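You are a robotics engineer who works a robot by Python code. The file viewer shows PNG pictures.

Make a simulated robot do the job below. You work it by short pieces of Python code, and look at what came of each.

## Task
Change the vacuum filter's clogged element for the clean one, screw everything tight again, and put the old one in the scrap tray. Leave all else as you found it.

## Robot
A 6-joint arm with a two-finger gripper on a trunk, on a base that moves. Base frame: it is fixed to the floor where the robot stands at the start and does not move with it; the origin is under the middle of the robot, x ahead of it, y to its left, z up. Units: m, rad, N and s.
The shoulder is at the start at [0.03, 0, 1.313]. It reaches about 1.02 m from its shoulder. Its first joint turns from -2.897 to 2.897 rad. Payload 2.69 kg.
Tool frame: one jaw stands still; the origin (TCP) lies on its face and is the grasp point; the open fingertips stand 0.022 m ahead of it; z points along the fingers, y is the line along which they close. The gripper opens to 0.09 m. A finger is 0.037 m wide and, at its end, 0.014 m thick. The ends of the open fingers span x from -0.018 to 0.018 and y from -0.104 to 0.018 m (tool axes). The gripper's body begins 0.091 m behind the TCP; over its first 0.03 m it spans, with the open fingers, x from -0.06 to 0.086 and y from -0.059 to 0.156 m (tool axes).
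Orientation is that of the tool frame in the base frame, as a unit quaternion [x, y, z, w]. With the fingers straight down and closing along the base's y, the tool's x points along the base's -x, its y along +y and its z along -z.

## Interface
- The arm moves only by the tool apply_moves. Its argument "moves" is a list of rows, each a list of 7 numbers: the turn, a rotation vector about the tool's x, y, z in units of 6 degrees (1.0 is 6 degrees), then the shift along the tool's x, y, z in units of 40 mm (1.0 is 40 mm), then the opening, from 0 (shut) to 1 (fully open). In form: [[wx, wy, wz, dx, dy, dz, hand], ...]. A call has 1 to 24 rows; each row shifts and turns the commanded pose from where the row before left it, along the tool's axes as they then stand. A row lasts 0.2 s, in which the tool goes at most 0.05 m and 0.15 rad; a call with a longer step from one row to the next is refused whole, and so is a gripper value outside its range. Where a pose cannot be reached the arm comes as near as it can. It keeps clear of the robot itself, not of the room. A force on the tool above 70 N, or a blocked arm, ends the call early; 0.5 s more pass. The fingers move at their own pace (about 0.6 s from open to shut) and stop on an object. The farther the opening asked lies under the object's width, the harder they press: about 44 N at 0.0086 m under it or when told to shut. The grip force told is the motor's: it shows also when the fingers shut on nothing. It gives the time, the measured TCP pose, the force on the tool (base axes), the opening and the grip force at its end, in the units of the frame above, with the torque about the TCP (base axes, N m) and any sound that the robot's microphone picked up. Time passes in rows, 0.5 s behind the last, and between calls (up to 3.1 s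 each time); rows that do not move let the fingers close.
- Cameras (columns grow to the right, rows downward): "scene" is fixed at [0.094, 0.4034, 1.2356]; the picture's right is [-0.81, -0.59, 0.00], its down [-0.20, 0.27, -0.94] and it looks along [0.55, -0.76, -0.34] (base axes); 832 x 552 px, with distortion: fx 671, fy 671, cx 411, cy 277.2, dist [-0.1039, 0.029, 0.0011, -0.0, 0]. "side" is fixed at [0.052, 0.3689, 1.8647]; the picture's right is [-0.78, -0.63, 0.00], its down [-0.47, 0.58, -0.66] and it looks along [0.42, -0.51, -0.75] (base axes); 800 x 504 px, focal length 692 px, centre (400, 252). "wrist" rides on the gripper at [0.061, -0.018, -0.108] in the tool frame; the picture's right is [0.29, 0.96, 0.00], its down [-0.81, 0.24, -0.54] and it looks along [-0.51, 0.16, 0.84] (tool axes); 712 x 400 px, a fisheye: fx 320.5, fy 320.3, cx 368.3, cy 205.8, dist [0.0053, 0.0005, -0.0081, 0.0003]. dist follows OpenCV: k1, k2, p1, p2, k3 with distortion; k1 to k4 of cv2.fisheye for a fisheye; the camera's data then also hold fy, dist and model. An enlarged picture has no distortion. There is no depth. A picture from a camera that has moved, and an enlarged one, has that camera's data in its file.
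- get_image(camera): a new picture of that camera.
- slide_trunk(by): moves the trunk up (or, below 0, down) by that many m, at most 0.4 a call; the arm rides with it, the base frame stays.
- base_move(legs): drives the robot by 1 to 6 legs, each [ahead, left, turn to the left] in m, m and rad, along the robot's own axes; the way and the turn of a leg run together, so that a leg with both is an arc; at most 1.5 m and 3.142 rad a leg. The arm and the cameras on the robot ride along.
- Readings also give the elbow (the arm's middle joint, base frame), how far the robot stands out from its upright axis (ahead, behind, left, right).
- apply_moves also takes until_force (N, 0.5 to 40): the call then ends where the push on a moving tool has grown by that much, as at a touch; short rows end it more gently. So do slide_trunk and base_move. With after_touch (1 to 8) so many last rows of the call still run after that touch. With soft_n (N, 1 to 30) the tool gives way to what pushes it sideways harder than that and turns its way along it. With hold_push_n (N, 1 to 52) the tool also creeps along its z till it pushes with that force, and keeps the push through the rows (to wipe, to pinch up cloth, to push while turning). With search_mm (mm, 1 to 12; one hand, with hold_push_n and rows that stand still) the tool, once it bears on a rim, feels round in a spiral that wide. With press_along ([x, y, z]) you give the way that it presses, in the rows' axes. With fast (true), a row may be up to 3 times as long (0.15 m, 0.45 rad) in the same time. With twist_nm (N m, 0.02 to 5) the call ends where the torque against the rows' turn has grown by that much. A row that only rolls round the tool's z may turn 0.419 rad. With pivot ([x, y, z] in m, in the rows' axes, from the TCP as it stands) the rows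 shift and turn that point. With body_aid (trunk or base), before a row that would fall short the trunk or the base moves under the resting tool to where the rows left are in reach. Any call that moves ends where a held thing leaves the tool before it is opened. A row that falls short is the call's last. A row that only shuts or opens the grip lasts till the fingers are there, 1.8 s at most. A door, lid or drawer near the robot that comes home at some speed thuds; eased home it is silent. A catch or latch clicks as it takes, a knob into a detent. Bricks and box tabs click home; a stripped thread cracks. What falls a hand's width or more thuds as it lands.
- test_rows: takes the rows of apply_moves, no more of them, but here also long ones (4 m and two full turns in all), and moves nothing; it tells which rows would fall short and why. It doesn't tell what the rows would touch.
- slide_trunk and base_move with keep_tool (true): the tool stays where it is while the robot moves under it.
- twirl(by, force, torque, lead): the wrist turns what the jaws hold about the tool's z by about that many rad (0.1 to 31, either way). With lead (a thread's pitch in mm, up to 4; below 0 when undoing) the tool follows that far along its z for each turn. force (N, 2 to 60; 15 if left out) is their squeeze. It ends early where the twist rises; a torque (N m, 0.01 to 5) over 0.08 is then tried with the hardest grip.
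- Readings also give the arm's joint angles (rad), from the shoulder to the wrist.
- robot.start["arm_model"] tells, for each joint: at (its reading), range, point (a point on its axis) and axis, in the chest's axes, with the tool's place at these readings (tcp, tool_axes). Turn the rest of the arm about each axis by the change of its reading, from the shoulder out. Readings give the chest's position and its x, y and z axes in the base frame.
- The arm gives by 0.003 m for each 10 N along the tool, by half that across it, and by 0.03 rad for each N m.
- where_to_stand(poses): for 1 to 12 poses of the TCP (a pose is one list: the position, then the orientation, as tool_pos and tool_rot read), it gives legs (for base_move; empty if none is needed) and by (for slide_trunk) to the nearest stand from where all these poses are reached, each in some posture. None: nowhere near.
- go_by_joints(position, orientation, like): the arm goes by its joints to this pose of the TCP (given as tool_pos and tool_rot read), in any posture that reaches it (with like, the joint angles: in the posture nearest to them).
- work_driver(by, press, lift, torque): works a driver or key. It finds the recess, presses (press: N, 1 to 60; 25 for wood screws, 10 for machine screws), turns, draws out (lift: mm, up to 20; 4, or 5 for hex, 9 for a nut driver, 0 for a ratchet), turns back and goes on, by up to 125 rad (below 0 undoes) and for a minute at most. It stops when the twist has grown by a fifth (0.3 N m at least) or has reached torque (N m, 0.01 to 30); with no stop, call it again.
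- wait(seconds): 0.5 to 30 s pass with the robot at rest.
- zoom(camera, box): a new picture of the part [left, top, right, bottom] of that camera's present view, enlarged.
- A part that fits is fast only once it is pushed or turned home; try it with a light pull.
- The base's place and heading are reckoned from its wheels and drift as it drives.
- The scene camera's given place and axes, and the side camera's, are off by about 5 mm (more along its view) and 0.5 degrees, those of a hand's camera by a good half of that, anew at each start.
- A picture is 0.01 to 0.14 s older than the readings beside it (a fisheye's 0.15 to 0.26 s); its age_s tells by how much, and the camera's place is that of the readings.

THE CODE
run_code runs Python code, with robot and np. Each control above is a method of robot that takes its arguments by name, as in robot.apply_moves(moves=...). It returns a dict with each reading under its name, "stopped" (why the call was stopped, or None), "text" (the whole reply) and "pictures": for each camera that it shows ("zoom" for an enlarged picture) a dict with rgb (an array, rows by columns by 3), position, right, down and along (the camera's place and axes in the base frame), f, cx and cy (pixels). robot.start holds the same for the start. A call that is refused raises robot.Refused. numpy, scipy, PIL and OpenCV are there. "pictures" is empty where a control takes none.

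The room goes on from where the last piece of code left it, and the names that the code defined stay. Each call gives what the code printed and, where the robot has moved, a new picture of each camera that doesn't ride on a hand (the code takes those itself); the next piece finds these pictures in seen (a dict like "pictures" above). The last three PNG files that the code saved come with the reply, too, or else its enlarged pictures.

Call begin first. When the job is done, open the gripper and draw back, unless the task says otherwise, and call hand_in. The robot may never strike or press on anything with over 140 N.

Request:
begin()

```text
The code runs in /workdir/runs/start0.
clock: 0.0
tool_pos: [0.3446, -0.3356, 1.1311]
tool_rot: [0.0, 1.0, 0.001, -0.002]
contact_force: [0.5, -0.1, 0.8]
ft_torque: [0.02, 0.02, 0.01]
opening: 0.0899
grasp_force: 0.2
joint angles: [0.819, 0.457, 0.0, 2.091, 0.0, 0.592, -0.819]
elbow: [0.1772, -0.1588, 1.6599]
trunk travel left (down, up): [-0.381, 0.159]
robot x, y, heading: [-0.0033, 0.002, -0.001]
stands out: [0.42, 0.27, 0.27, 0.443]
chest position: [0.002, -0.0019, 1.3118]
chest axes: [[1.0, 0.0, -0.002], [0.0, 1.0, 0.0018], [0.002, -0.0018, 1.0]]
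at 0 s; pictures: scene, side
```

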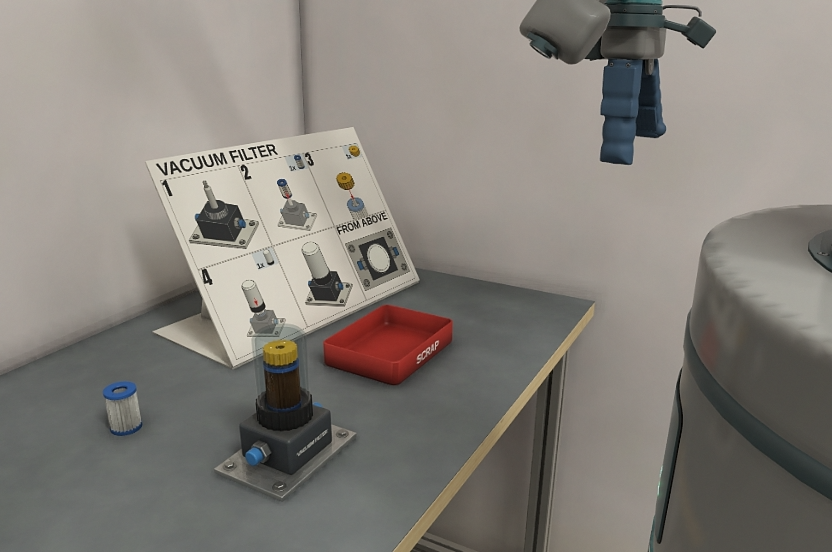

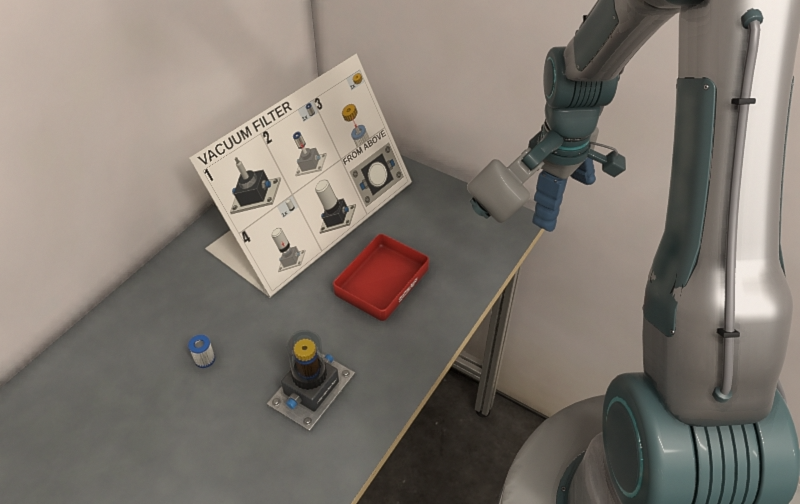

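```python
import numpy as np, cv2
from PIL import Image
print(robot.start.keys())
print(robot.start['arm_model'])
def save(p,name):
    Image.fromarray(np.asarray(p['rgb']).astype(np.uint8)).save(name)
r=robot.zoom(camera='scene',box=[140,115,430,375]); save(r['pictures']['zoom'],'a.png')
print({k:v for k,v in r['pictures']['zoom'].items() if k!='rgb'})
r=robot.zoom(camera='scene',box=[200,315,380,505]); save(r['pictures']['zoom'],'b.png')
r=robot.zoom(camera='side',box=[180,50,430,300]); save(r['pictures']['zoom'],'c.png')
print(r['text'])
```

```text
dict_keys(['stopped', 'text', 'clock', 'tool_pos', 'tool_rot', 'contact_force', 'ft_torque', 'opening', 'grasp_force', 'joint angles', 'elbow', 'trunk travel left (down, up)', 'robot x, y, heading', 'stands out', 'chest position', 'chest axes', 'pictures', 'arm_model'])
{'at': [0.81821, 0.45763, 0.0, 2.09038, 0.00035, 0.59219, -0.81838], 'range': [[-2.86234, 2.86234], [-1.46608, 2.05949], [0.0, 0.0], [0.03491, 2.56563], [-2.86234, 2.86234], [-2.00713, 2.00713], [-3.00197, 3.00197]], 'point': [[0.0277, 0.002, -0.1724], [0.0273, 0.0023, 0.0007], [0.0639, -0.0367, 0.11], [0.1734, -0.1537, 0.3477], [0.2417, -0.2267, 0.2708], [0.3395, -0.331, 0.0601], [0.3397, -0.3312, -0.0099]], 'axis': [[0.002, -0.0018, -1.0], [0.7299, 0.6836, 0.0003], [0.0, 0.0, 0.0], [0.7299, 0.6836, 0.0003], [0.3841, -0.4098, -0.8274], [0.7301, 0.6834, 0.0004], [0.0031, -0.0027, -1.0]], 'slides': [False, False, False, False, False, False, False], 'tcp': [0.3403, -0.3317, -0.1779], 'tool_axes': [[-1.0, 0.0, -0.0031], [0.0, 1.0, -0.0027], [0.0031, -0.0027, -1.0]]}
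{'position': array([0.094 , 0.4034, 1.2356]), 'right': array([-0.8082, -0.589 ,  0.    ]), 'down': array([-0.1979,  0.2716, -0.9419]), 'along': array([ 0.5547, -0.7612, -0.336 ]), 'f': 1390.0, 'cx': 683.3, 'cy': 344.2, 'age_s': 0.046}
2.02 times; it has an f, cx and cy of its own
at 0 s; pictures: a.png, b.png, c.png
```

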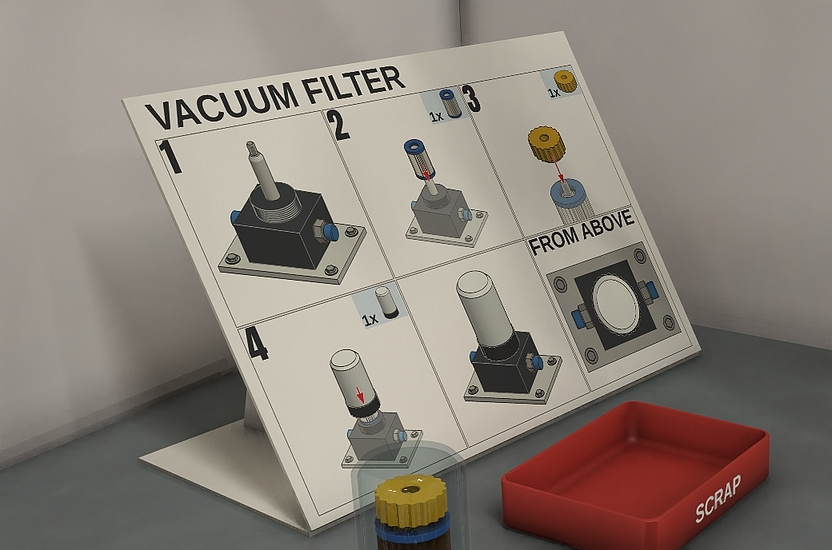

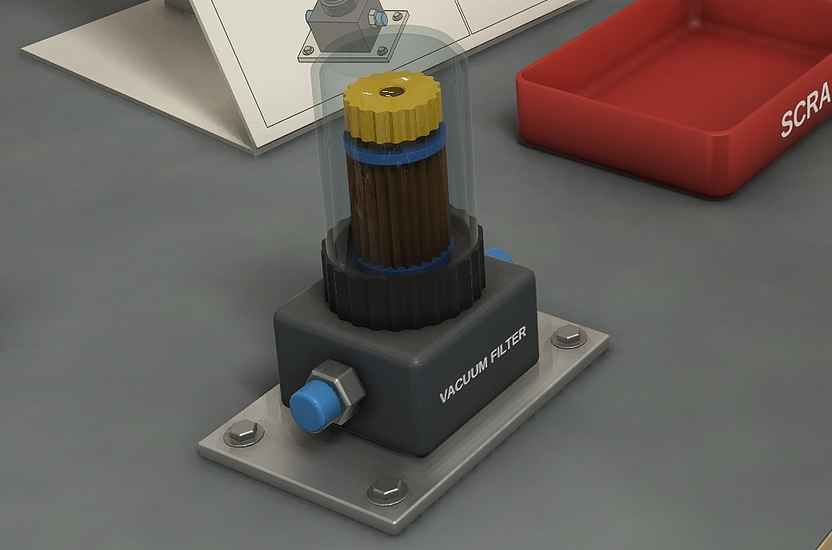

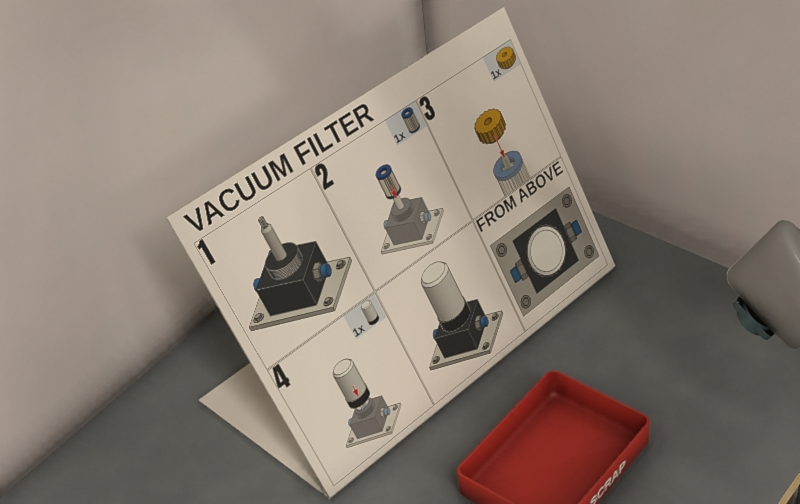

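```python
Z={}
def zoom(cam,box,name):
    r=robot.zoom(camera=cam,box=box); p=r['pictures']['zoom']; save(p,name+'.png'); Z[name]=p
    print(name,{k:(np.round(v,4).tolist() if isinstance(v,np.ndarray) else v) for k,v in p.items() if k!='rgb'},p['rgb'].shape)
    return p
zoom('side',[250,320,370,440],'s1')
zoom('side',[160,320,245,385],'s2')
zoom('scene',[70,365,180,450],'c2')
Z['c1']=robot.zoom(camera='scene',box=[200,315,380,505])['pictures']['zoom']
```

```text
s1 {'position': [0.052, 0.3689, 1.8647], 'right': [-0.7764, -0.6302, 0.0], 'down': [-0.4719, 0.5814, -0.6628], 'along': [0.4177, -0.5146, -0.7488], 'f': 2907.9, 'cx': 778.0, 'cy': -285.6, 'age_s': 0.038} (504, 800, 3)
s2 {'position': [0.052, 0.3689, 1.8647], 'right': [-0.7764, -0.6302, 0.0], 'down': [-0.4719, 0.5814, -0.6628], 'along': [0.4177, -0.5146, -0.7488], 'f': 5368.5, 'cx': 1931.4, 'cy': -527.3, 'age_s': 0.038} (504, 800, 3)
c2 {'position': [0.094, 0.4034, 1.2356], 'right': [-0.8082, -0.589, 0.0], 'down': [-0.1979, 0.2716, -0.9419], 'along': [0.5547, -0.7612, -0.336], 'f': 4133.8, 'cx': 2222.1, 'cy': -547.9, 'age_s': 0.046} (550, 832, 3)
at 0 s; pictures: s1.png, s2.png, c2.png
```

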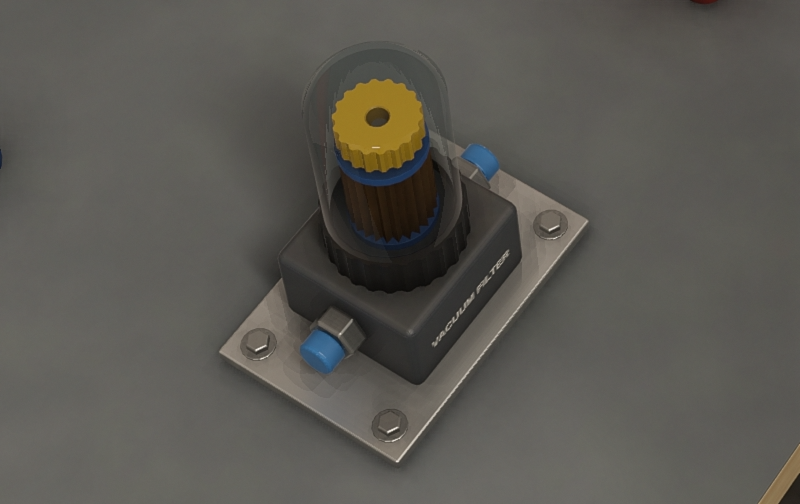

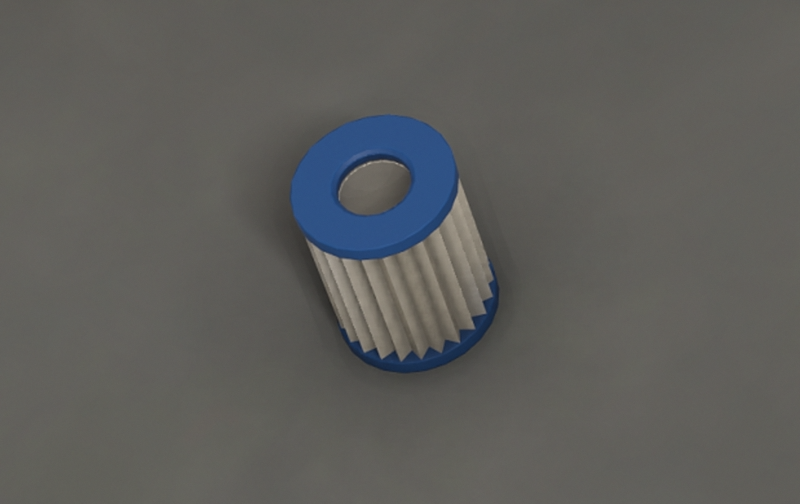

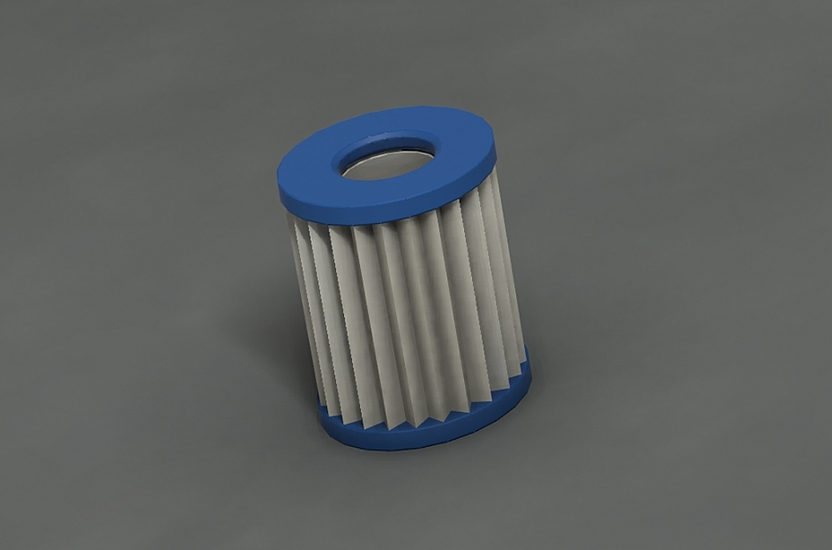

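```python
from scipy.spatial.transform import Rotation as Rot
def ray(p,u,v):
    if p.get('model') is not None and 'fish' in str(p.get('model')):
        K=np.array([[p['f'],0,p['cx']],[0,p.get('fy',p['f']),p['cy']],[0,0,1.]])
        x,y=cv2.fisheye.undistortPoints(np.array([[[u,v]]],float),K,np.array(p['dist'],float))[0,0]
    elif p.get('dist') is not None:
        K=np.array([[p['f'],0,p['cx']],[0,p.get('fy',p['f']),p['cy']],[0,0,1.]])
        x,y=cv2.undistortPoints(np.array([[[u,v]]],float),K,np.array(p['dist'],float))[0,0]
    else:
        x=(u-p['cx'])/p['f']; y=(v-p['cy'])/p['f']
    d=np.array(p['along'])+x*np.array(p['right'])+y*np.array(p['down'])
    return np.array(p['position']),d/np.linalg.norm(d)
def tri(*obs):
    A=np.zeros((3,3));b=np.zeros(3);rs=[]
    for p,u,v in obs:
        o,d=ray(p,u,v);M=np.eye(3)-np.outer(d,d);A+=M;b+=M@o;rs.append((o,M))
    X=np.linalg.solve(A,b)
    return np.round(X,4),[round(float(np.linalg.norm(M@(X-o))),4) for o,M in rs]
def onz(p,u,v,z):
    o,d=ray(p,u,v);return o+d*(z-o[2])/d[2]
def proj(p,X):
    X=np.atleast_2d(X)-np.array(p['position'])
    c=np.stack([X@np.array(p['right']),X@np.array(p['down']),X@np.array(p['along'])],1)
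    K=np.array([[p['f'],0,p['cx']],[0,p.get('fy',p['f']),p['cy']],[0,0,1.]])
    if p.get('model') is not None and 'fish' in str(p.get('model')):
        return cv2.fisheye.projectPoints(c[:,None,:],np.zeros(3),np.zeros(3),K,np.array(p['dist'],float))[0][:,0]
    D=np.array(p['dist'],float) if p.get('dist') is not None else np.zeros(5)
    return cv2.projectPoints(c,np.zeros(3),np.zeros(3),K,D)[0][:,0]
c1,s1,c2,s2=Z['c1'],Z['s1'],Z['c2'],Z['s2']
print('nut top',tri((c1,392,92),(s1,377,117)))
print('plate near',tri((c1,394,524),(s1,398,459)))
print('plate left',tri((c1,197,446),(s1,219,350)))
print('plate right',tri((c1,609,336),(s1,589,220)))
print('bolt',tri((c1,387,487),(s1,389,423)),tri((c1,243,428),(s1,257,342)),tri((c1,568,332),(s1,550,221)))
print('block corner',tri((c1,415,362),(s1,411,333)))
print('elem top',tri((c2,386,154),(s2,374,183)))
S0=robot.start['pictures']
print({k:v for k,v in S0['scene'].items() if k!='rgb'})
print('table corner',tri((S0['scene'],595,302),(S0['side'],545,229)))
print('tray',tri((S0['scene'],397,364),(S0['side'],384,309)),tri((S0['scene'],452,320),(S0['side'],429,259)),tri((S0['scene'],325,342),(S0['side'],333,283)),tri((S0['scene'],386,305),(S0['side'],381,235)))
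print('card',tri((S0['scene'],146,160),(S0['side'],190,157)),tri((S0['scene'],354,127),(S0['side'],357,54)),tri((S0['scene'],234,367),(S0['side'],271,296)),tri((S0['scene'],420,281),(S0['side'],411,183)))
r=robot.get_image(camera='wrist'); save(r['pictures']['wrist'],'w.png'); print({k:v for k,v in r['pictures']['wrist'].items() if k!='rgb'})
```

```text
nut top (array([ 0.5558, -0.01  ,  0.9449]), [0.0015, 0.0015])
plate near (array([0.5054, 0.048 , 0.8214]), [0.0014, 0.0014])
plate left (array([0.5946, 0.0589, 0.821 ]), [0.0014, 0.0014])
plate right (array([ 0.5187, -0.0791,  0.8233]), [0.0017, 0.0017])
bolt (array([0.5163, 0.0407, 0.827 ]), [0.0012, 0.0012]) (array([0.5815, 0.0487, 0.8282]), [0.0011, 0.0011]) (array([ 0.5289, -0.0667,  0.8278]), [0.0016, 0.0016])
block corner (array([0.5203, 0.0198, 0.864 ]), [0.0017, 0.0017])
elem top (array([0.7439, 0.0668, 0.8688]), [0.0015, 0.0015])
{'position': array([0.094 , 0.4034, 1.2356]), 'right': array([-0.8082, -0.589 ,  0.    ]), 'down': array([-0.1979,  0.2716, -0.9419]), 'along': array([ 0.5547, -0.7612, -0.336 ]), 'f': 671.0, 'cx': 411.0, 'cy': 277.2, 'fy': 671.0, 'dist': array([-0.1039,  0.029 ,  0.0011, -0.    ,  0.    ]), 'model': 'radial', 'age_s': 0.046}
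table corner (array([ 0.4357, -0.5681,  0.8413]), [0.0025, 0.0025])
tray (array([ 0.5561, -0.2032,  0.8467]), [0.0015, 0.0015]) (array([ 0.5623, -0.3437,  0.8567]), [0.0031, 0.0031]) (array([ 0.6649, -0.186 ,  0.8539]), [0.0005, 0.0005]) (array([ 0.6745, -0.3338,  0.8565]), [0.0027, 0.0027])
card (array([ 0.9028, -0.1057,  1.0867]), [0.0029, 0.0029]) (array([ 0.8898, -0.5209,  1.0876]), [0.0034, 0.0034]) (array([ 0.7547, -0.1041,  0.8229]), [0.0021, 0.0021]) (array([ 0.7411, -0.5151,  0.8275]), [0.002, 0.002])
{'position': array([ 0.2842, -0.3542,  1.2393]), 'right': array([-2.882e-01,  9.576e-01,  6.000e-04]), 'down': array([0.8087, 0.243 , 0.5356]), 'along': array([ 0.5127,  0.1549, -0.8444]), 'f': 320.5, 'cx': 368.3, 'cy': 205.8, 'fy': 320.3, 'dist': array([ 0.0053,  0.0005, -0.0081,  0.0003]), 'model': 'fisheye', 'age_s': 0.22}
at 0 s; pictures: w.png
```

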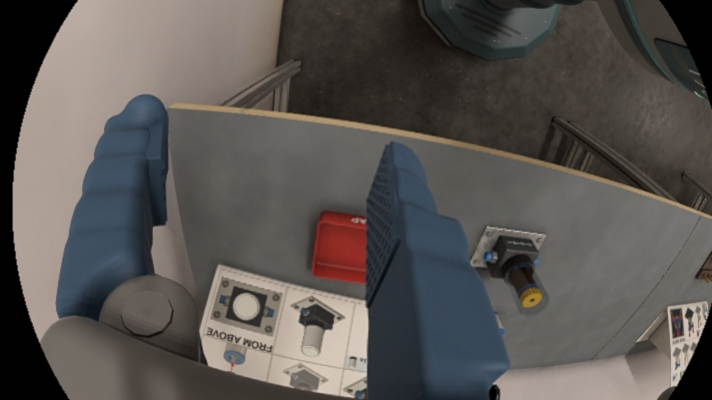

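```python
zoom('scene',[500,0,740,180],'g1')
zoom('side',[450,110,650,250],'g2')
qd=[0,1,0,0]
print(robot.where_to_stand(poses=[[0.556,0.015,0.93]+qd,[0.556,0.015,1.12]+qd,[0.744,0.085,0.85]+qd,[0.744,0.085,1.0]+qd,[0.61,-0.25,0.87]+qd])['text'])
```

```text
g1 {'position': [0.094, 0.4034, 1.2356], 'right': [-0.8082, -0.589, 0.0], 'down': [-0.1979, 0.2716, -0.9419], 'along': [0.5547, -0.7612, -0.336], 'f': 1924.4, 'cx': -204.6, 'cy': 830.5, 'age_s': 0.046} (550, 832, 3)
g2 {'position': [0.052, 0.3689, 1.8647], 'right': [-0.7764, -0.6302, 0.0], 'down': [-0.4719, 0.5814, -0.6628], 'along': [0.4177, -0.5146, -0.7488], 'f': 2492.5, 'cx': -140.0, 'cy': 511.2, 'age_s': 0.038} (504, 800, 3)
legs: [[0.15, 0.0, 0.0]]
by: 0.0
at 0 s; pictures: scene, side, g1.png, g2.png
```

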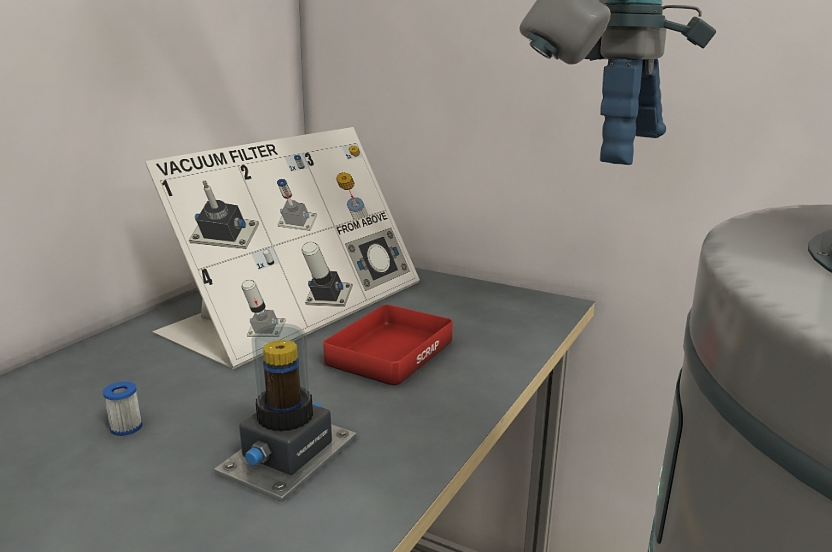

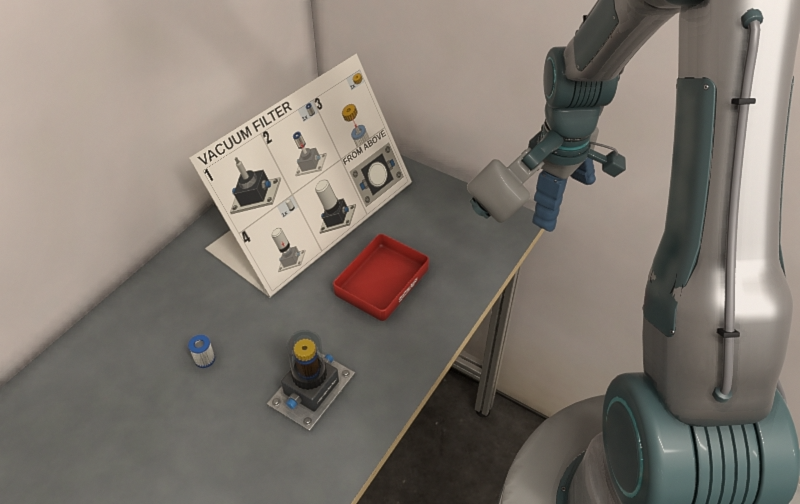

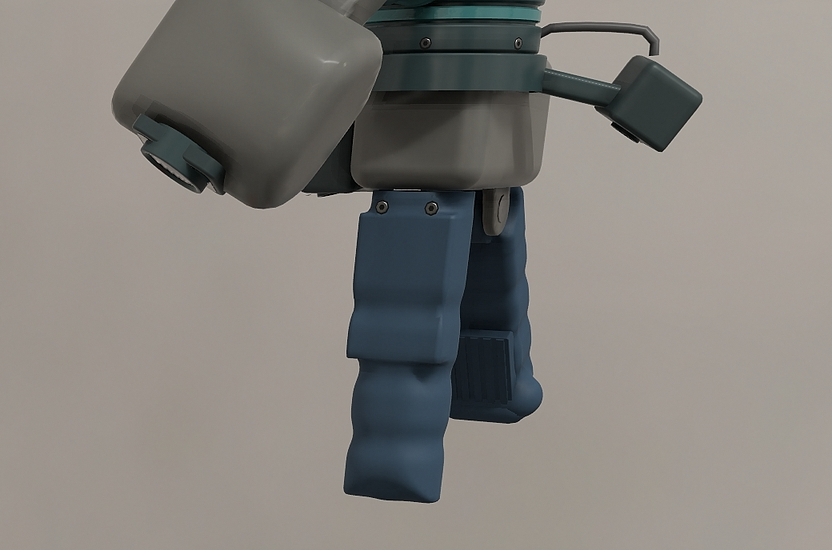

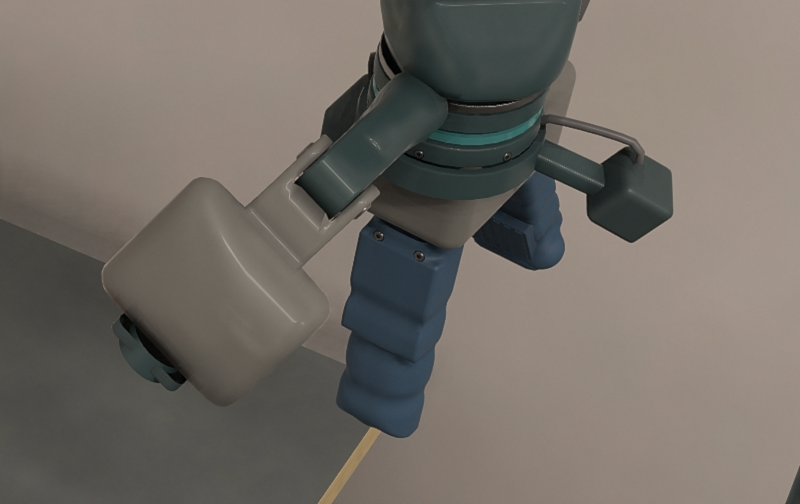

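```python
last={'r':robot.start}
cmd={'hand':1.0}
def upd(r):
    if 'tool_pos' in r: last['r']=r
    return r
def pose():
    r=last['r'];return np.array(r['tool_pos'],float),Rot.from_quat(r['tool_rot'])
def Rdown(yaw=0.):
    return Rot.from_euler('z',yaw)*Rot.from_quat([0,1,0,0])
def rows_to(p1,R1,hand,step=0.03,rstep=0.12,p0=None,R0=None,n=None):
    if p0 is None: p0,R0=pose()
    p1=np.array(p1,float)
    rv=(R0.inv()*R1).as_rotvec()
    if n is None: n=max(1,int(np.ceil(max(np.linalg.norm(p1-p0)/step,np.linalg.norm(rv)/rstep))))
    rows=[];Rc=R0
    for i in range(n):
        d=Rc.inv().apply((p1-p0)/n)
        rows.append(list(rv/n/np.radians(6))+list(d/0.04)+[hand])
        Rc=Rc*Rot.from_rotvec(rv/n)
    return [[float(x) for x in r] for r in rows]
def brief(r):
    p=np.array(r['tool_pos']);R=Rot.from_quat(r['tool_rot'])
    e=(R*Rot.from_quat([0,1,0,0]).inv()).as_euler('ZYX',degrees=True)
    print('pos',p.round(4),'yaw/pitch/roll',e.round(2),'F',r['contact_force'],'T',r['ft_torque'],'open',r['opening'],'g',r['grasp_force'],'stop',r['stopped'],'t',r['clock'])
    for l in r['text'].split('\n'):
        if not l.startswith(('clock','tool_pos','tool_rot','contact_force','ft_torque','opening','grasp_force','joint angles','elbow','trunk travel','robot x','stands out','chest ','at ')): print('   |',l)
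for tgt in [[0.556,0.015,0.93],[0.556,0.015,1.12],[0.744,0.085,0.85],[0.744,0.085,1.0],[0.61,-0.25,0.87]]:
    print(tgt,robot.test_rows(moves=rows_to(tgt,Rdown(),1.0,n=1))['text'])
```

```text
[0.556, 0.015, 0.93] every row is in reach
[0.556, 0.015, 1.12] every row is in reach
[0.744, 0.085, 0.85] every row is in reach
[0.744, 0.085, 1.0] every row is in reach
[0.61, -0.25, 0.87] every row is in reach
at 0 s; pictures: scene, side
```

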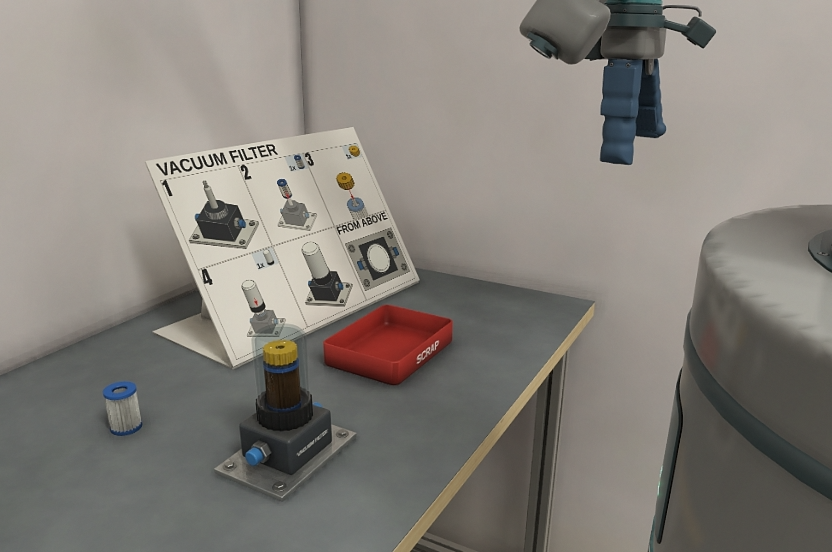

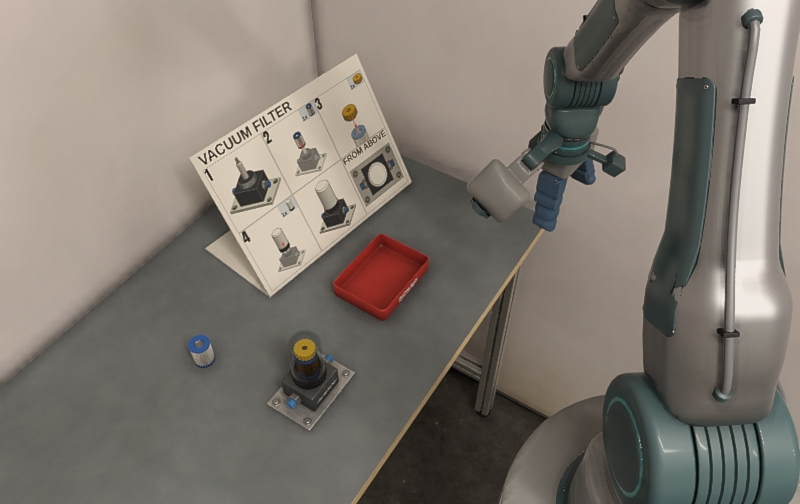

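```python
def go(p,R,hand=None,step=0.03,rstep=0.12,show=True,**kw):
    if hand is None: hand=cmd['hand']
    cmd['hand']=hand
    rows=rows_to(p,R,hand,step,rstep)
    for i in range(0,len(rows),24):
        r=upd(robot.apply_moves(moves=rows[i:i+24],**kw))
        if r['stopped']: break
    if show: brief(r)
    return r
def grip(h,n=1,show=True):
    cmd['hand']=h
    r=upd(robot.apply_moves(moves=[[0,0,0,0,0,0,h]]*n))
    if show: brief(r)
    return r
def wrist(name):
    p=robot.get_image(camera='wrist')['pictures']['wrist'];save(p,name+'.png');Z[name]=p;return p
def zoomat(cam,X,half,name,quiet=True):
    p=S0[cam] if cam!='wrist' else robot.get_image(camera='wrist')['pictures']['wrist']
    u,v=proj(p,X)[0];H,W=p['rgb'].shape[:2]
    hw=half*W/H
    box=[int(max(0,u-hw)),int(max(0,v-half)),int(min(W,u+hw)),int(min(H,v+half))]
    r=robot.zoom(camera=cam,box=box); q=r['pictures']['zoom']; save(q,name+'.png'); Z[name]=q
    return q
r=go([0.52,0.03,1.06],Rdown(np.radians(-54)))
print(r['joint angles'])
zoomat('scene',[0.50,0.01,1.08],90,'o1')
wrist('w1')
grip(0.5)
zoomat('scene',[0.50,0.01,1.08],90,'o2')
```

```text
pos [0.5209 0.0318 1.0583] yaw/pitch/roll [-53.9   -0.31  -0.36] F [-0.4, 0.1, -0.1] T [0.0, 0.0, 0.01] open 0.0899 g 0.0 stop None t 3.4
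   | joints allow a turn about the tool's z of: [1.92, -4.014]
[-0.068, 0.651, 0.0, 2.004, -0.017, 0.485, 1.025]
pos [0.5196 0.0297 1.0605] yaw/pitch/roll [-54.15  -0.36  -0.2 ] F [-0.3, -0.4, -0.2] T [0.02, -0.01, 0.01] open 0.0449 g 0.1 stop None t 4.9
   | mean force: [0.03, -0.08, 0.15]
   | joints allow a turn about the tool's z of: [1.92, -4.014]
at 5 s; pictures: scene, side, o1.png, w1.png, o2.png
```

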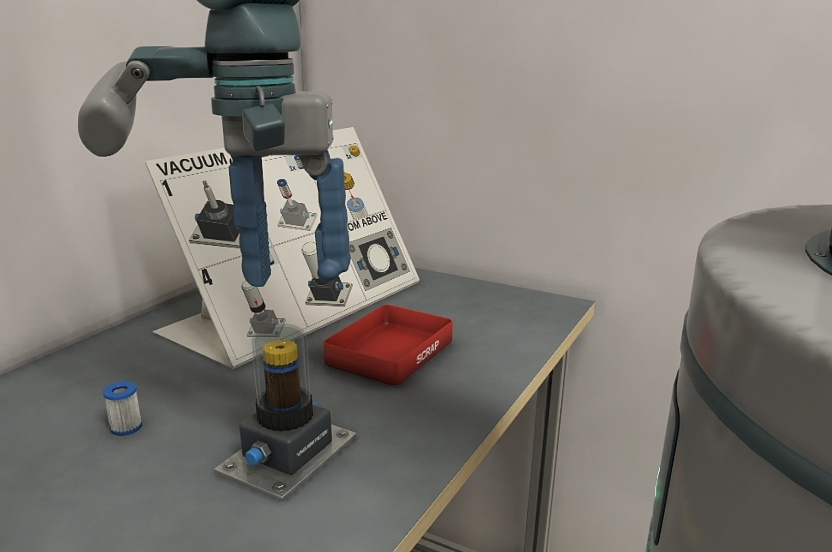

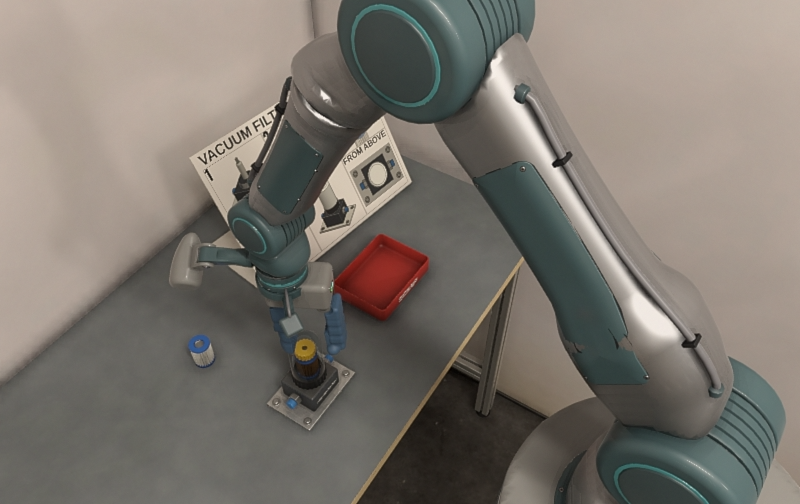

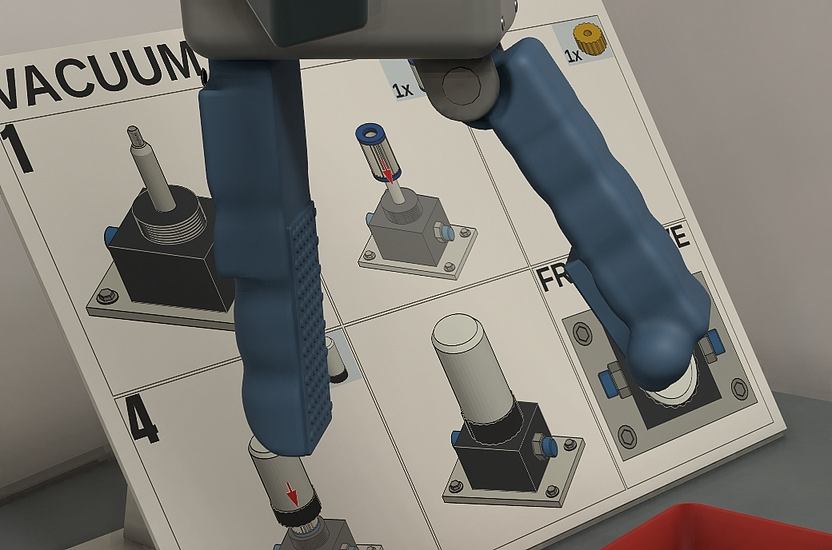

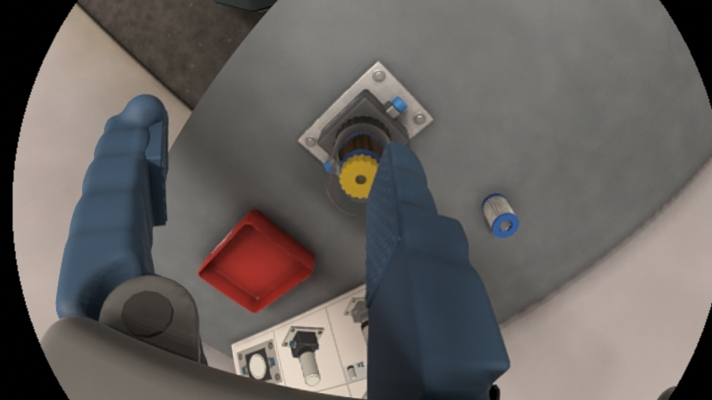

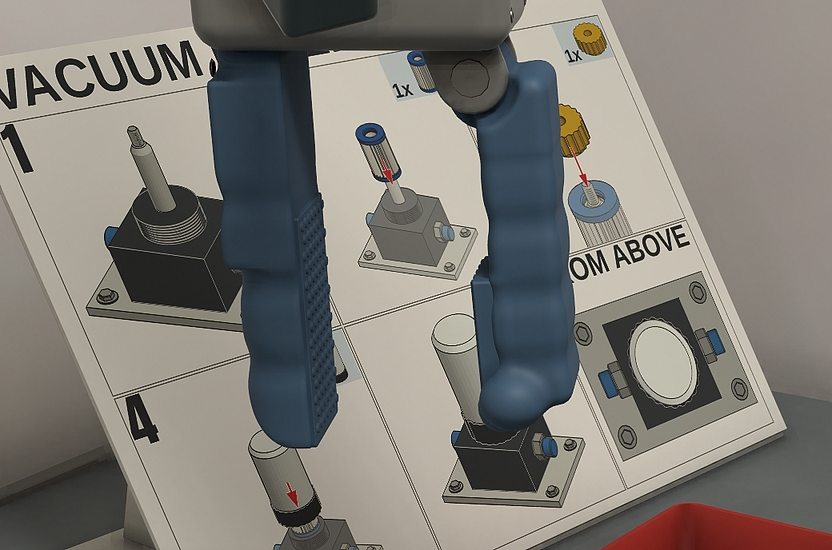

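```python
r=go([0.39,-0.12,1.16],Rdown(np.radians(-62)))
ims=[]
for h in [0.5,0.33,0.0]:
    r=grip(h,n=2)
    p,R=pose()
    q=zoomat('scene',p+R.apply([0,-0.025,-0.03]),70,'j%d'%int(h*100))
    q['tp']=p;q['tR']=R
```

```text
pos [ 0.3905 -0.1197  1.1595] yaw/pitch/roll [-61.49   0.08   0.35] F [-0.1, 0.2, 0.4] T [0.01, 0.02, 0.0] open 0.0449 g 0.0 stop None t 7.2
   | joints allow a turn about the tool's z of: [2.269, -3.665]
pos [ 0.39   -0.1193  1.1592] yaw/pitch/roll [-6.21e+01  2.00e-02  2.60e-01] F [0.1, -0.2, 0.3] T [0.01, -0.01, -0.01] open 0.0449 g 0.0 stop None t 8.3
   | mean force: [0.15, 0.04, 0.0]
   | joints allow a turn about the tool's z of: [2.269, -3.665]
pos [ 0.3901 -0.1185  1.1591] yaw/pitch/roll [-62.1    0.12   0.2 ] F [0.6, -0.3, 0.7] T [-0.02, 0.01, -0.01] open 0.0293 g 0.0 stop None t 9.1
   | mean force: [0.11, -0.25, 0.16]
   | joints allow a turn about the tool's z of: [2.269, -3.665]
pos [ 0.3907 -0.1207  1.1588] yaw/pitch/roll [-62.1    0.12   0.2 ] F [-0.3, -0.6, -0.2] T [-0.05, 0.0, 0.0] open 0.0 g 33.8 stop None t 10.1
   | mean force: [0.15, 0.12, -0.03]
   | joints allow a turn about the tool's z of: [2.269, -3.665]
at 10 s; pictures: scene, side, j50.png, j33.png, j0.png
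```

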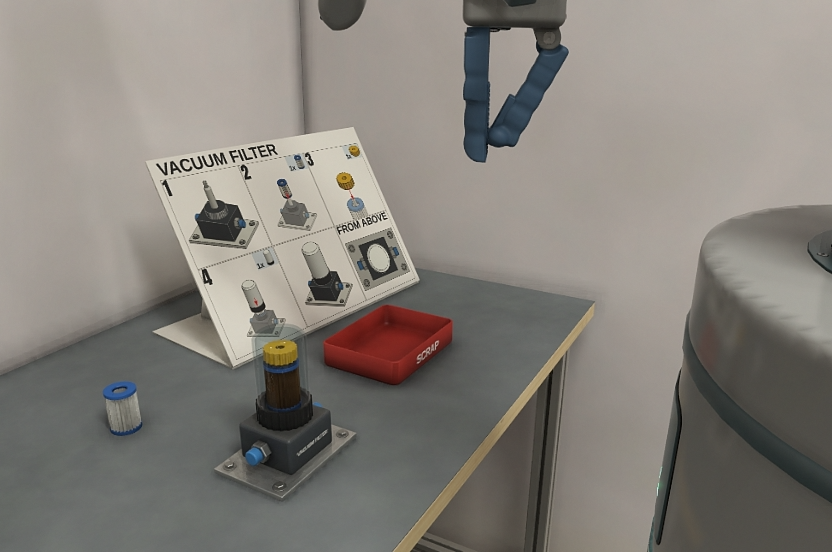

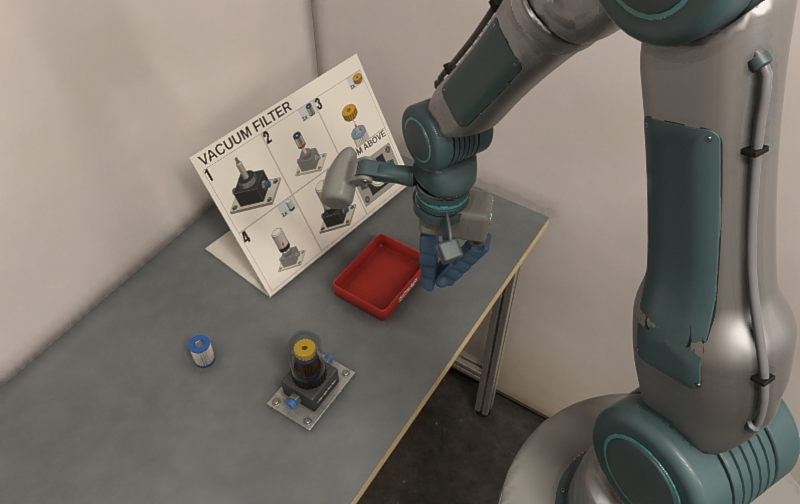

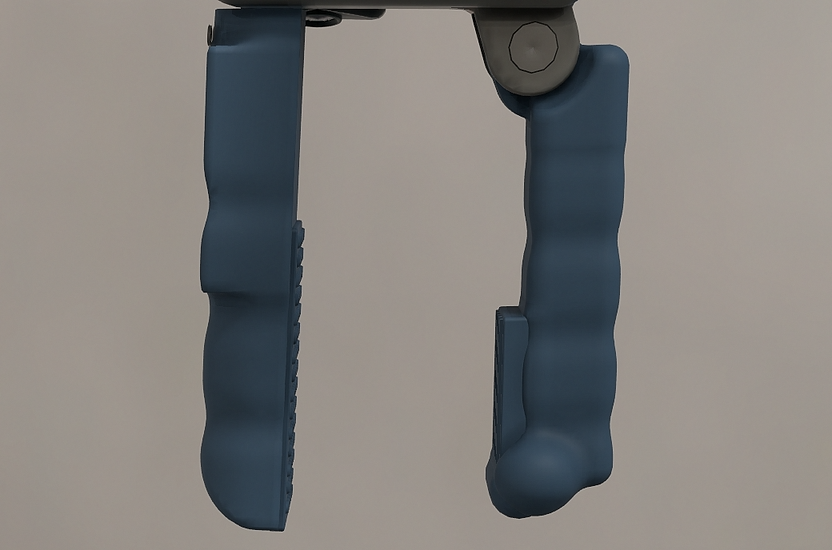

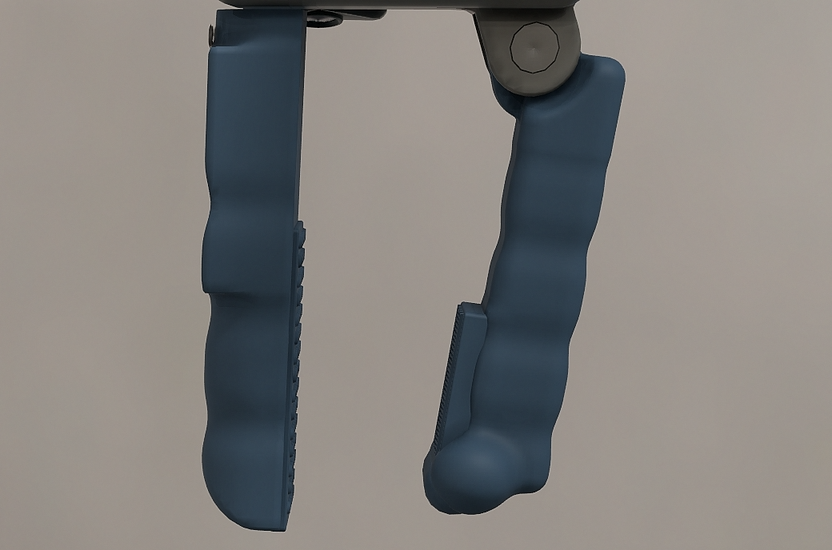

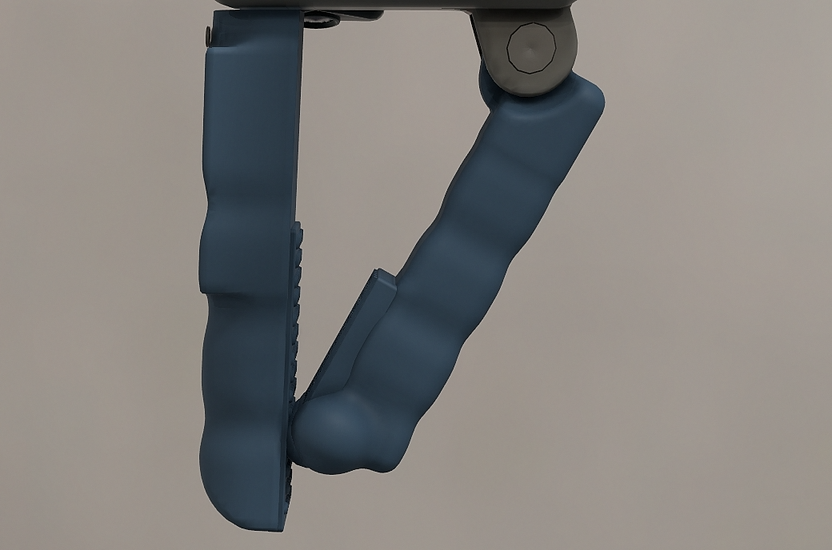

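```python
def toolpt(q,u,v,x=0.0):
    o,d=ray(q,u,v);o=q['tR'].inv().apply(o-q['tp']);d=q['tR'].inv().apply(d)
    return ((o+d*(x-o[0])/d[0])*1000).round(1)
q=Z['j50']
print('fixed tip',toolpt(q,283,530,0.018),'pad top',toolpt(q,296,222,0.018),'hinge',toolpt(q,533,47,0.018),'ball c',toolpt(q,530,475,0.01),'ball bottom',toolpt(q,525,518,0.01),'ball in',toolpt(q,486,475,0.0),'pad top',toolpt(q,497,310,0))
q=Z['j33']
print('ball bottom',toolpt(q,465,514,0.01),'ball in',toolpt(q,423,475,0.0),'pad top',toolpt(q,458,305,0))
q=Z['j0']
print('ball bottom',toolpt(q,330,474,0.01),'ball in',toolpt(q,289,432,0.0),'pad top',toolpt(q,375,270,0))
r=go([0.39,-0.12,1.16],Rdown(np.radians(-20)),hand=1.0)
p,R=pose()
q=zoomat('scene',p+R.apply([0,-0.045,-0.03]),70,'j100')
w=wrist('w2')
r=robot.zoom(camera='wrist',box=[30,70,250,260]); save(r['pictures']['zoom'],'wz.png')
```

```text
fixed tip [18.   1.3 24. ] pad top [ 18.    1.3 -43.9] hinge [ 18.  -47.4 -80.3] ball c [ 10.  -53.9  11.2] ball bottom [ 10.  -53.5  21. ] ball in [  0.  -44.5  12.9] pad top [  0.  -44.4 -24.3]
ball bottom [ 10.  -40.3  20.3] ball in [  0.  -30.5  13.1] pad top [  0.  -36.1 -25.4]
ball bottom [10.  -8.6 12. ] ball in [0.  1.5 4. ] pad top [  0.  -16.5 -32.9]
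pos [ 0.3902 -0.1192  1.1601] yaw/pitch/roll [-19.92  -0.02  -0.11] F [0.0, 0.2, 1.0] T [-0.01, 0.02, 0.01] open 0.09 g 0.0 stop None t 11.9
   | joints allow a turn about the tool's z of: [2.967, -2.967]
at 12 s; pictures: scene, side, j100.png, w2.png, wz.png
```

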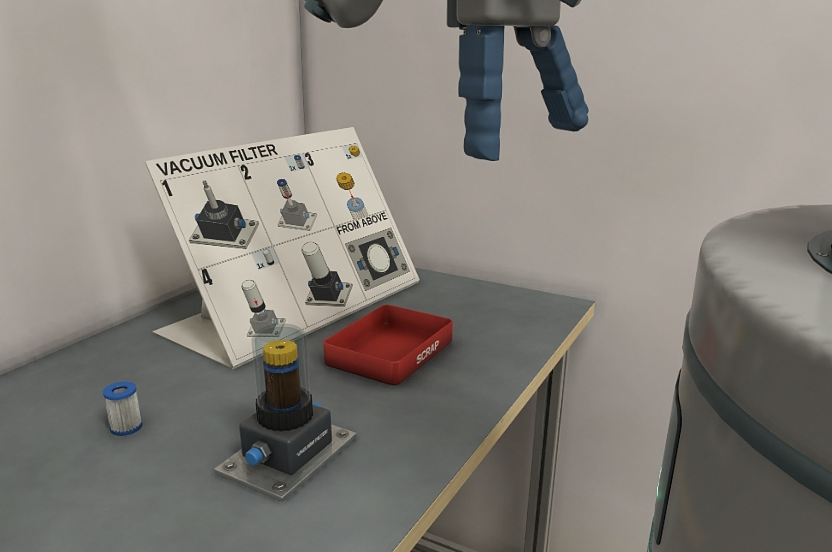

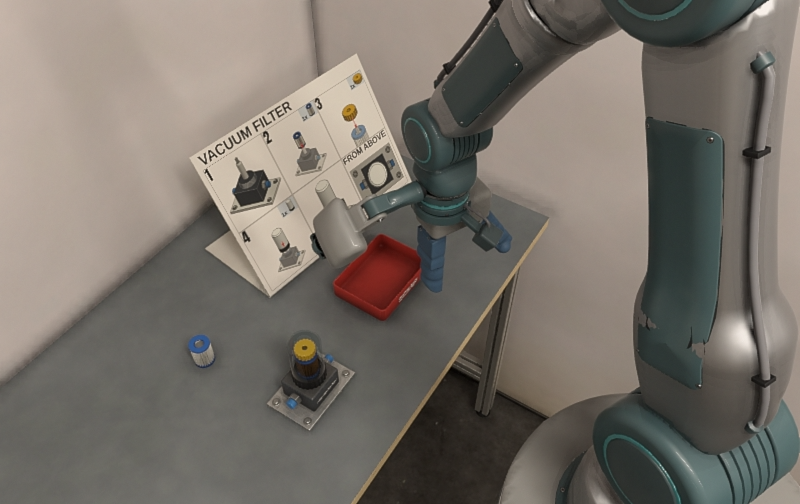

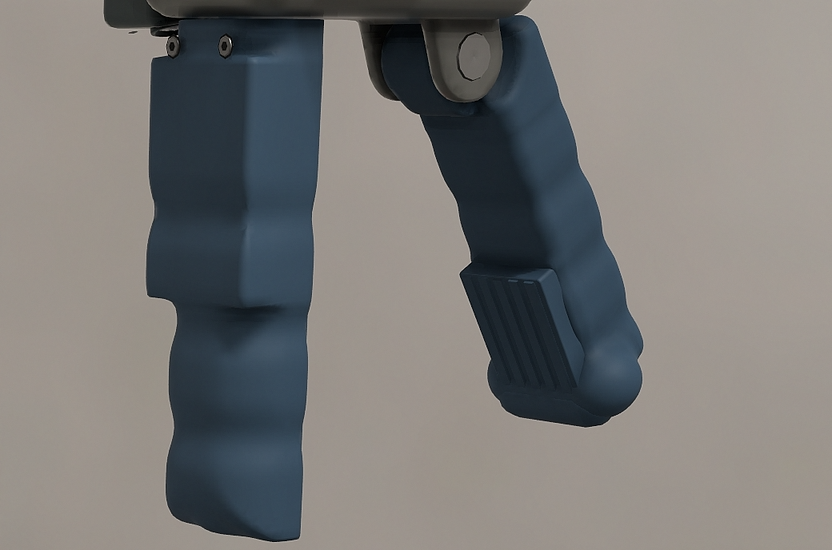

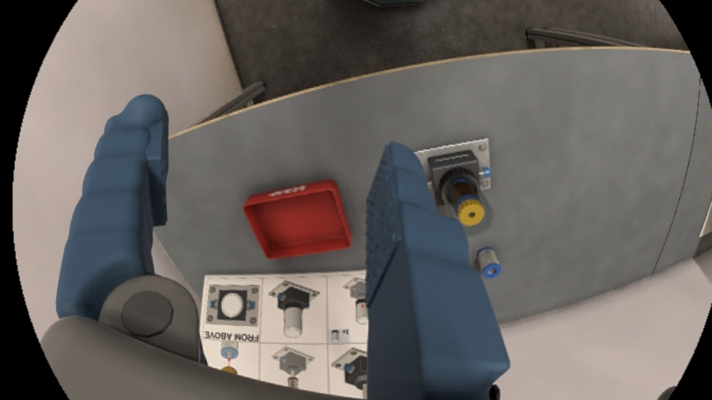

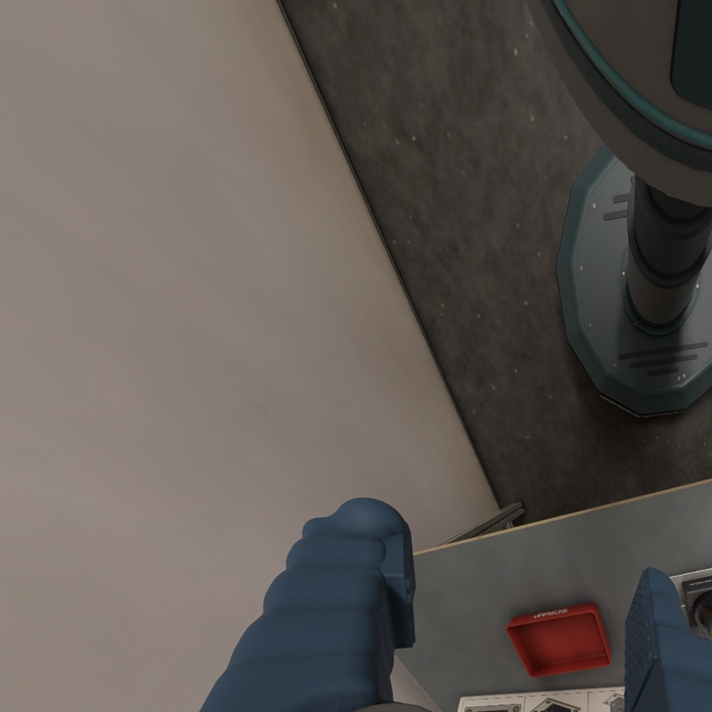

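```python
def overlay(p,circs,name,scale=1,crop=None,pts=[]):
    im=np.ascontiguousarray(p['rgb']).copy()
    if scale!=1: im=cv2.resize(im,None,fx=scale,fy=scale,interpolation=cv2.INTER_CUBIC)
    t=np.linspace(0,2*np.pi,72)
    for c,rad in circs:
        X=np.array(c)+np.stack([rad*np.cos(t),rad*np.sin(t),0*t],1)
        uv=(proj(p,X)+0.5)*scale-0.5
        for a in uv: cv2.circle(im,(int(round(a[0])),int(round(a[1]))),1,(255,0,0),-1)
    for X in pts:
        a=(proj(p,X)[0]+0.5)*scale-0.5; cv2.drawMarker(im,(int(round(a[0])),int(round(a[1]))),(0,255,0),cv2.MARKER_CROSS,10,1)
    if crop: im=im[crop[1]*scale:crop[3]*scale,crop[0]*scale:crop[2]*scale]
    Image.fromarray(im).save(name+'.png')
q=zoomat('scene',[0.556,-0.01,0.915],58,'f1')
print(q['f'],q['cx'],q['cy'])
im=Image.fromarray(q['rgb']).crop((240,0,600,550)).resize((720,1100),Image.BICUBIC); im.save('f1x.png')
```

```text
3122.2 1021.8 -175.9
at 12 s; pictures: f1.png, f1x.png
```

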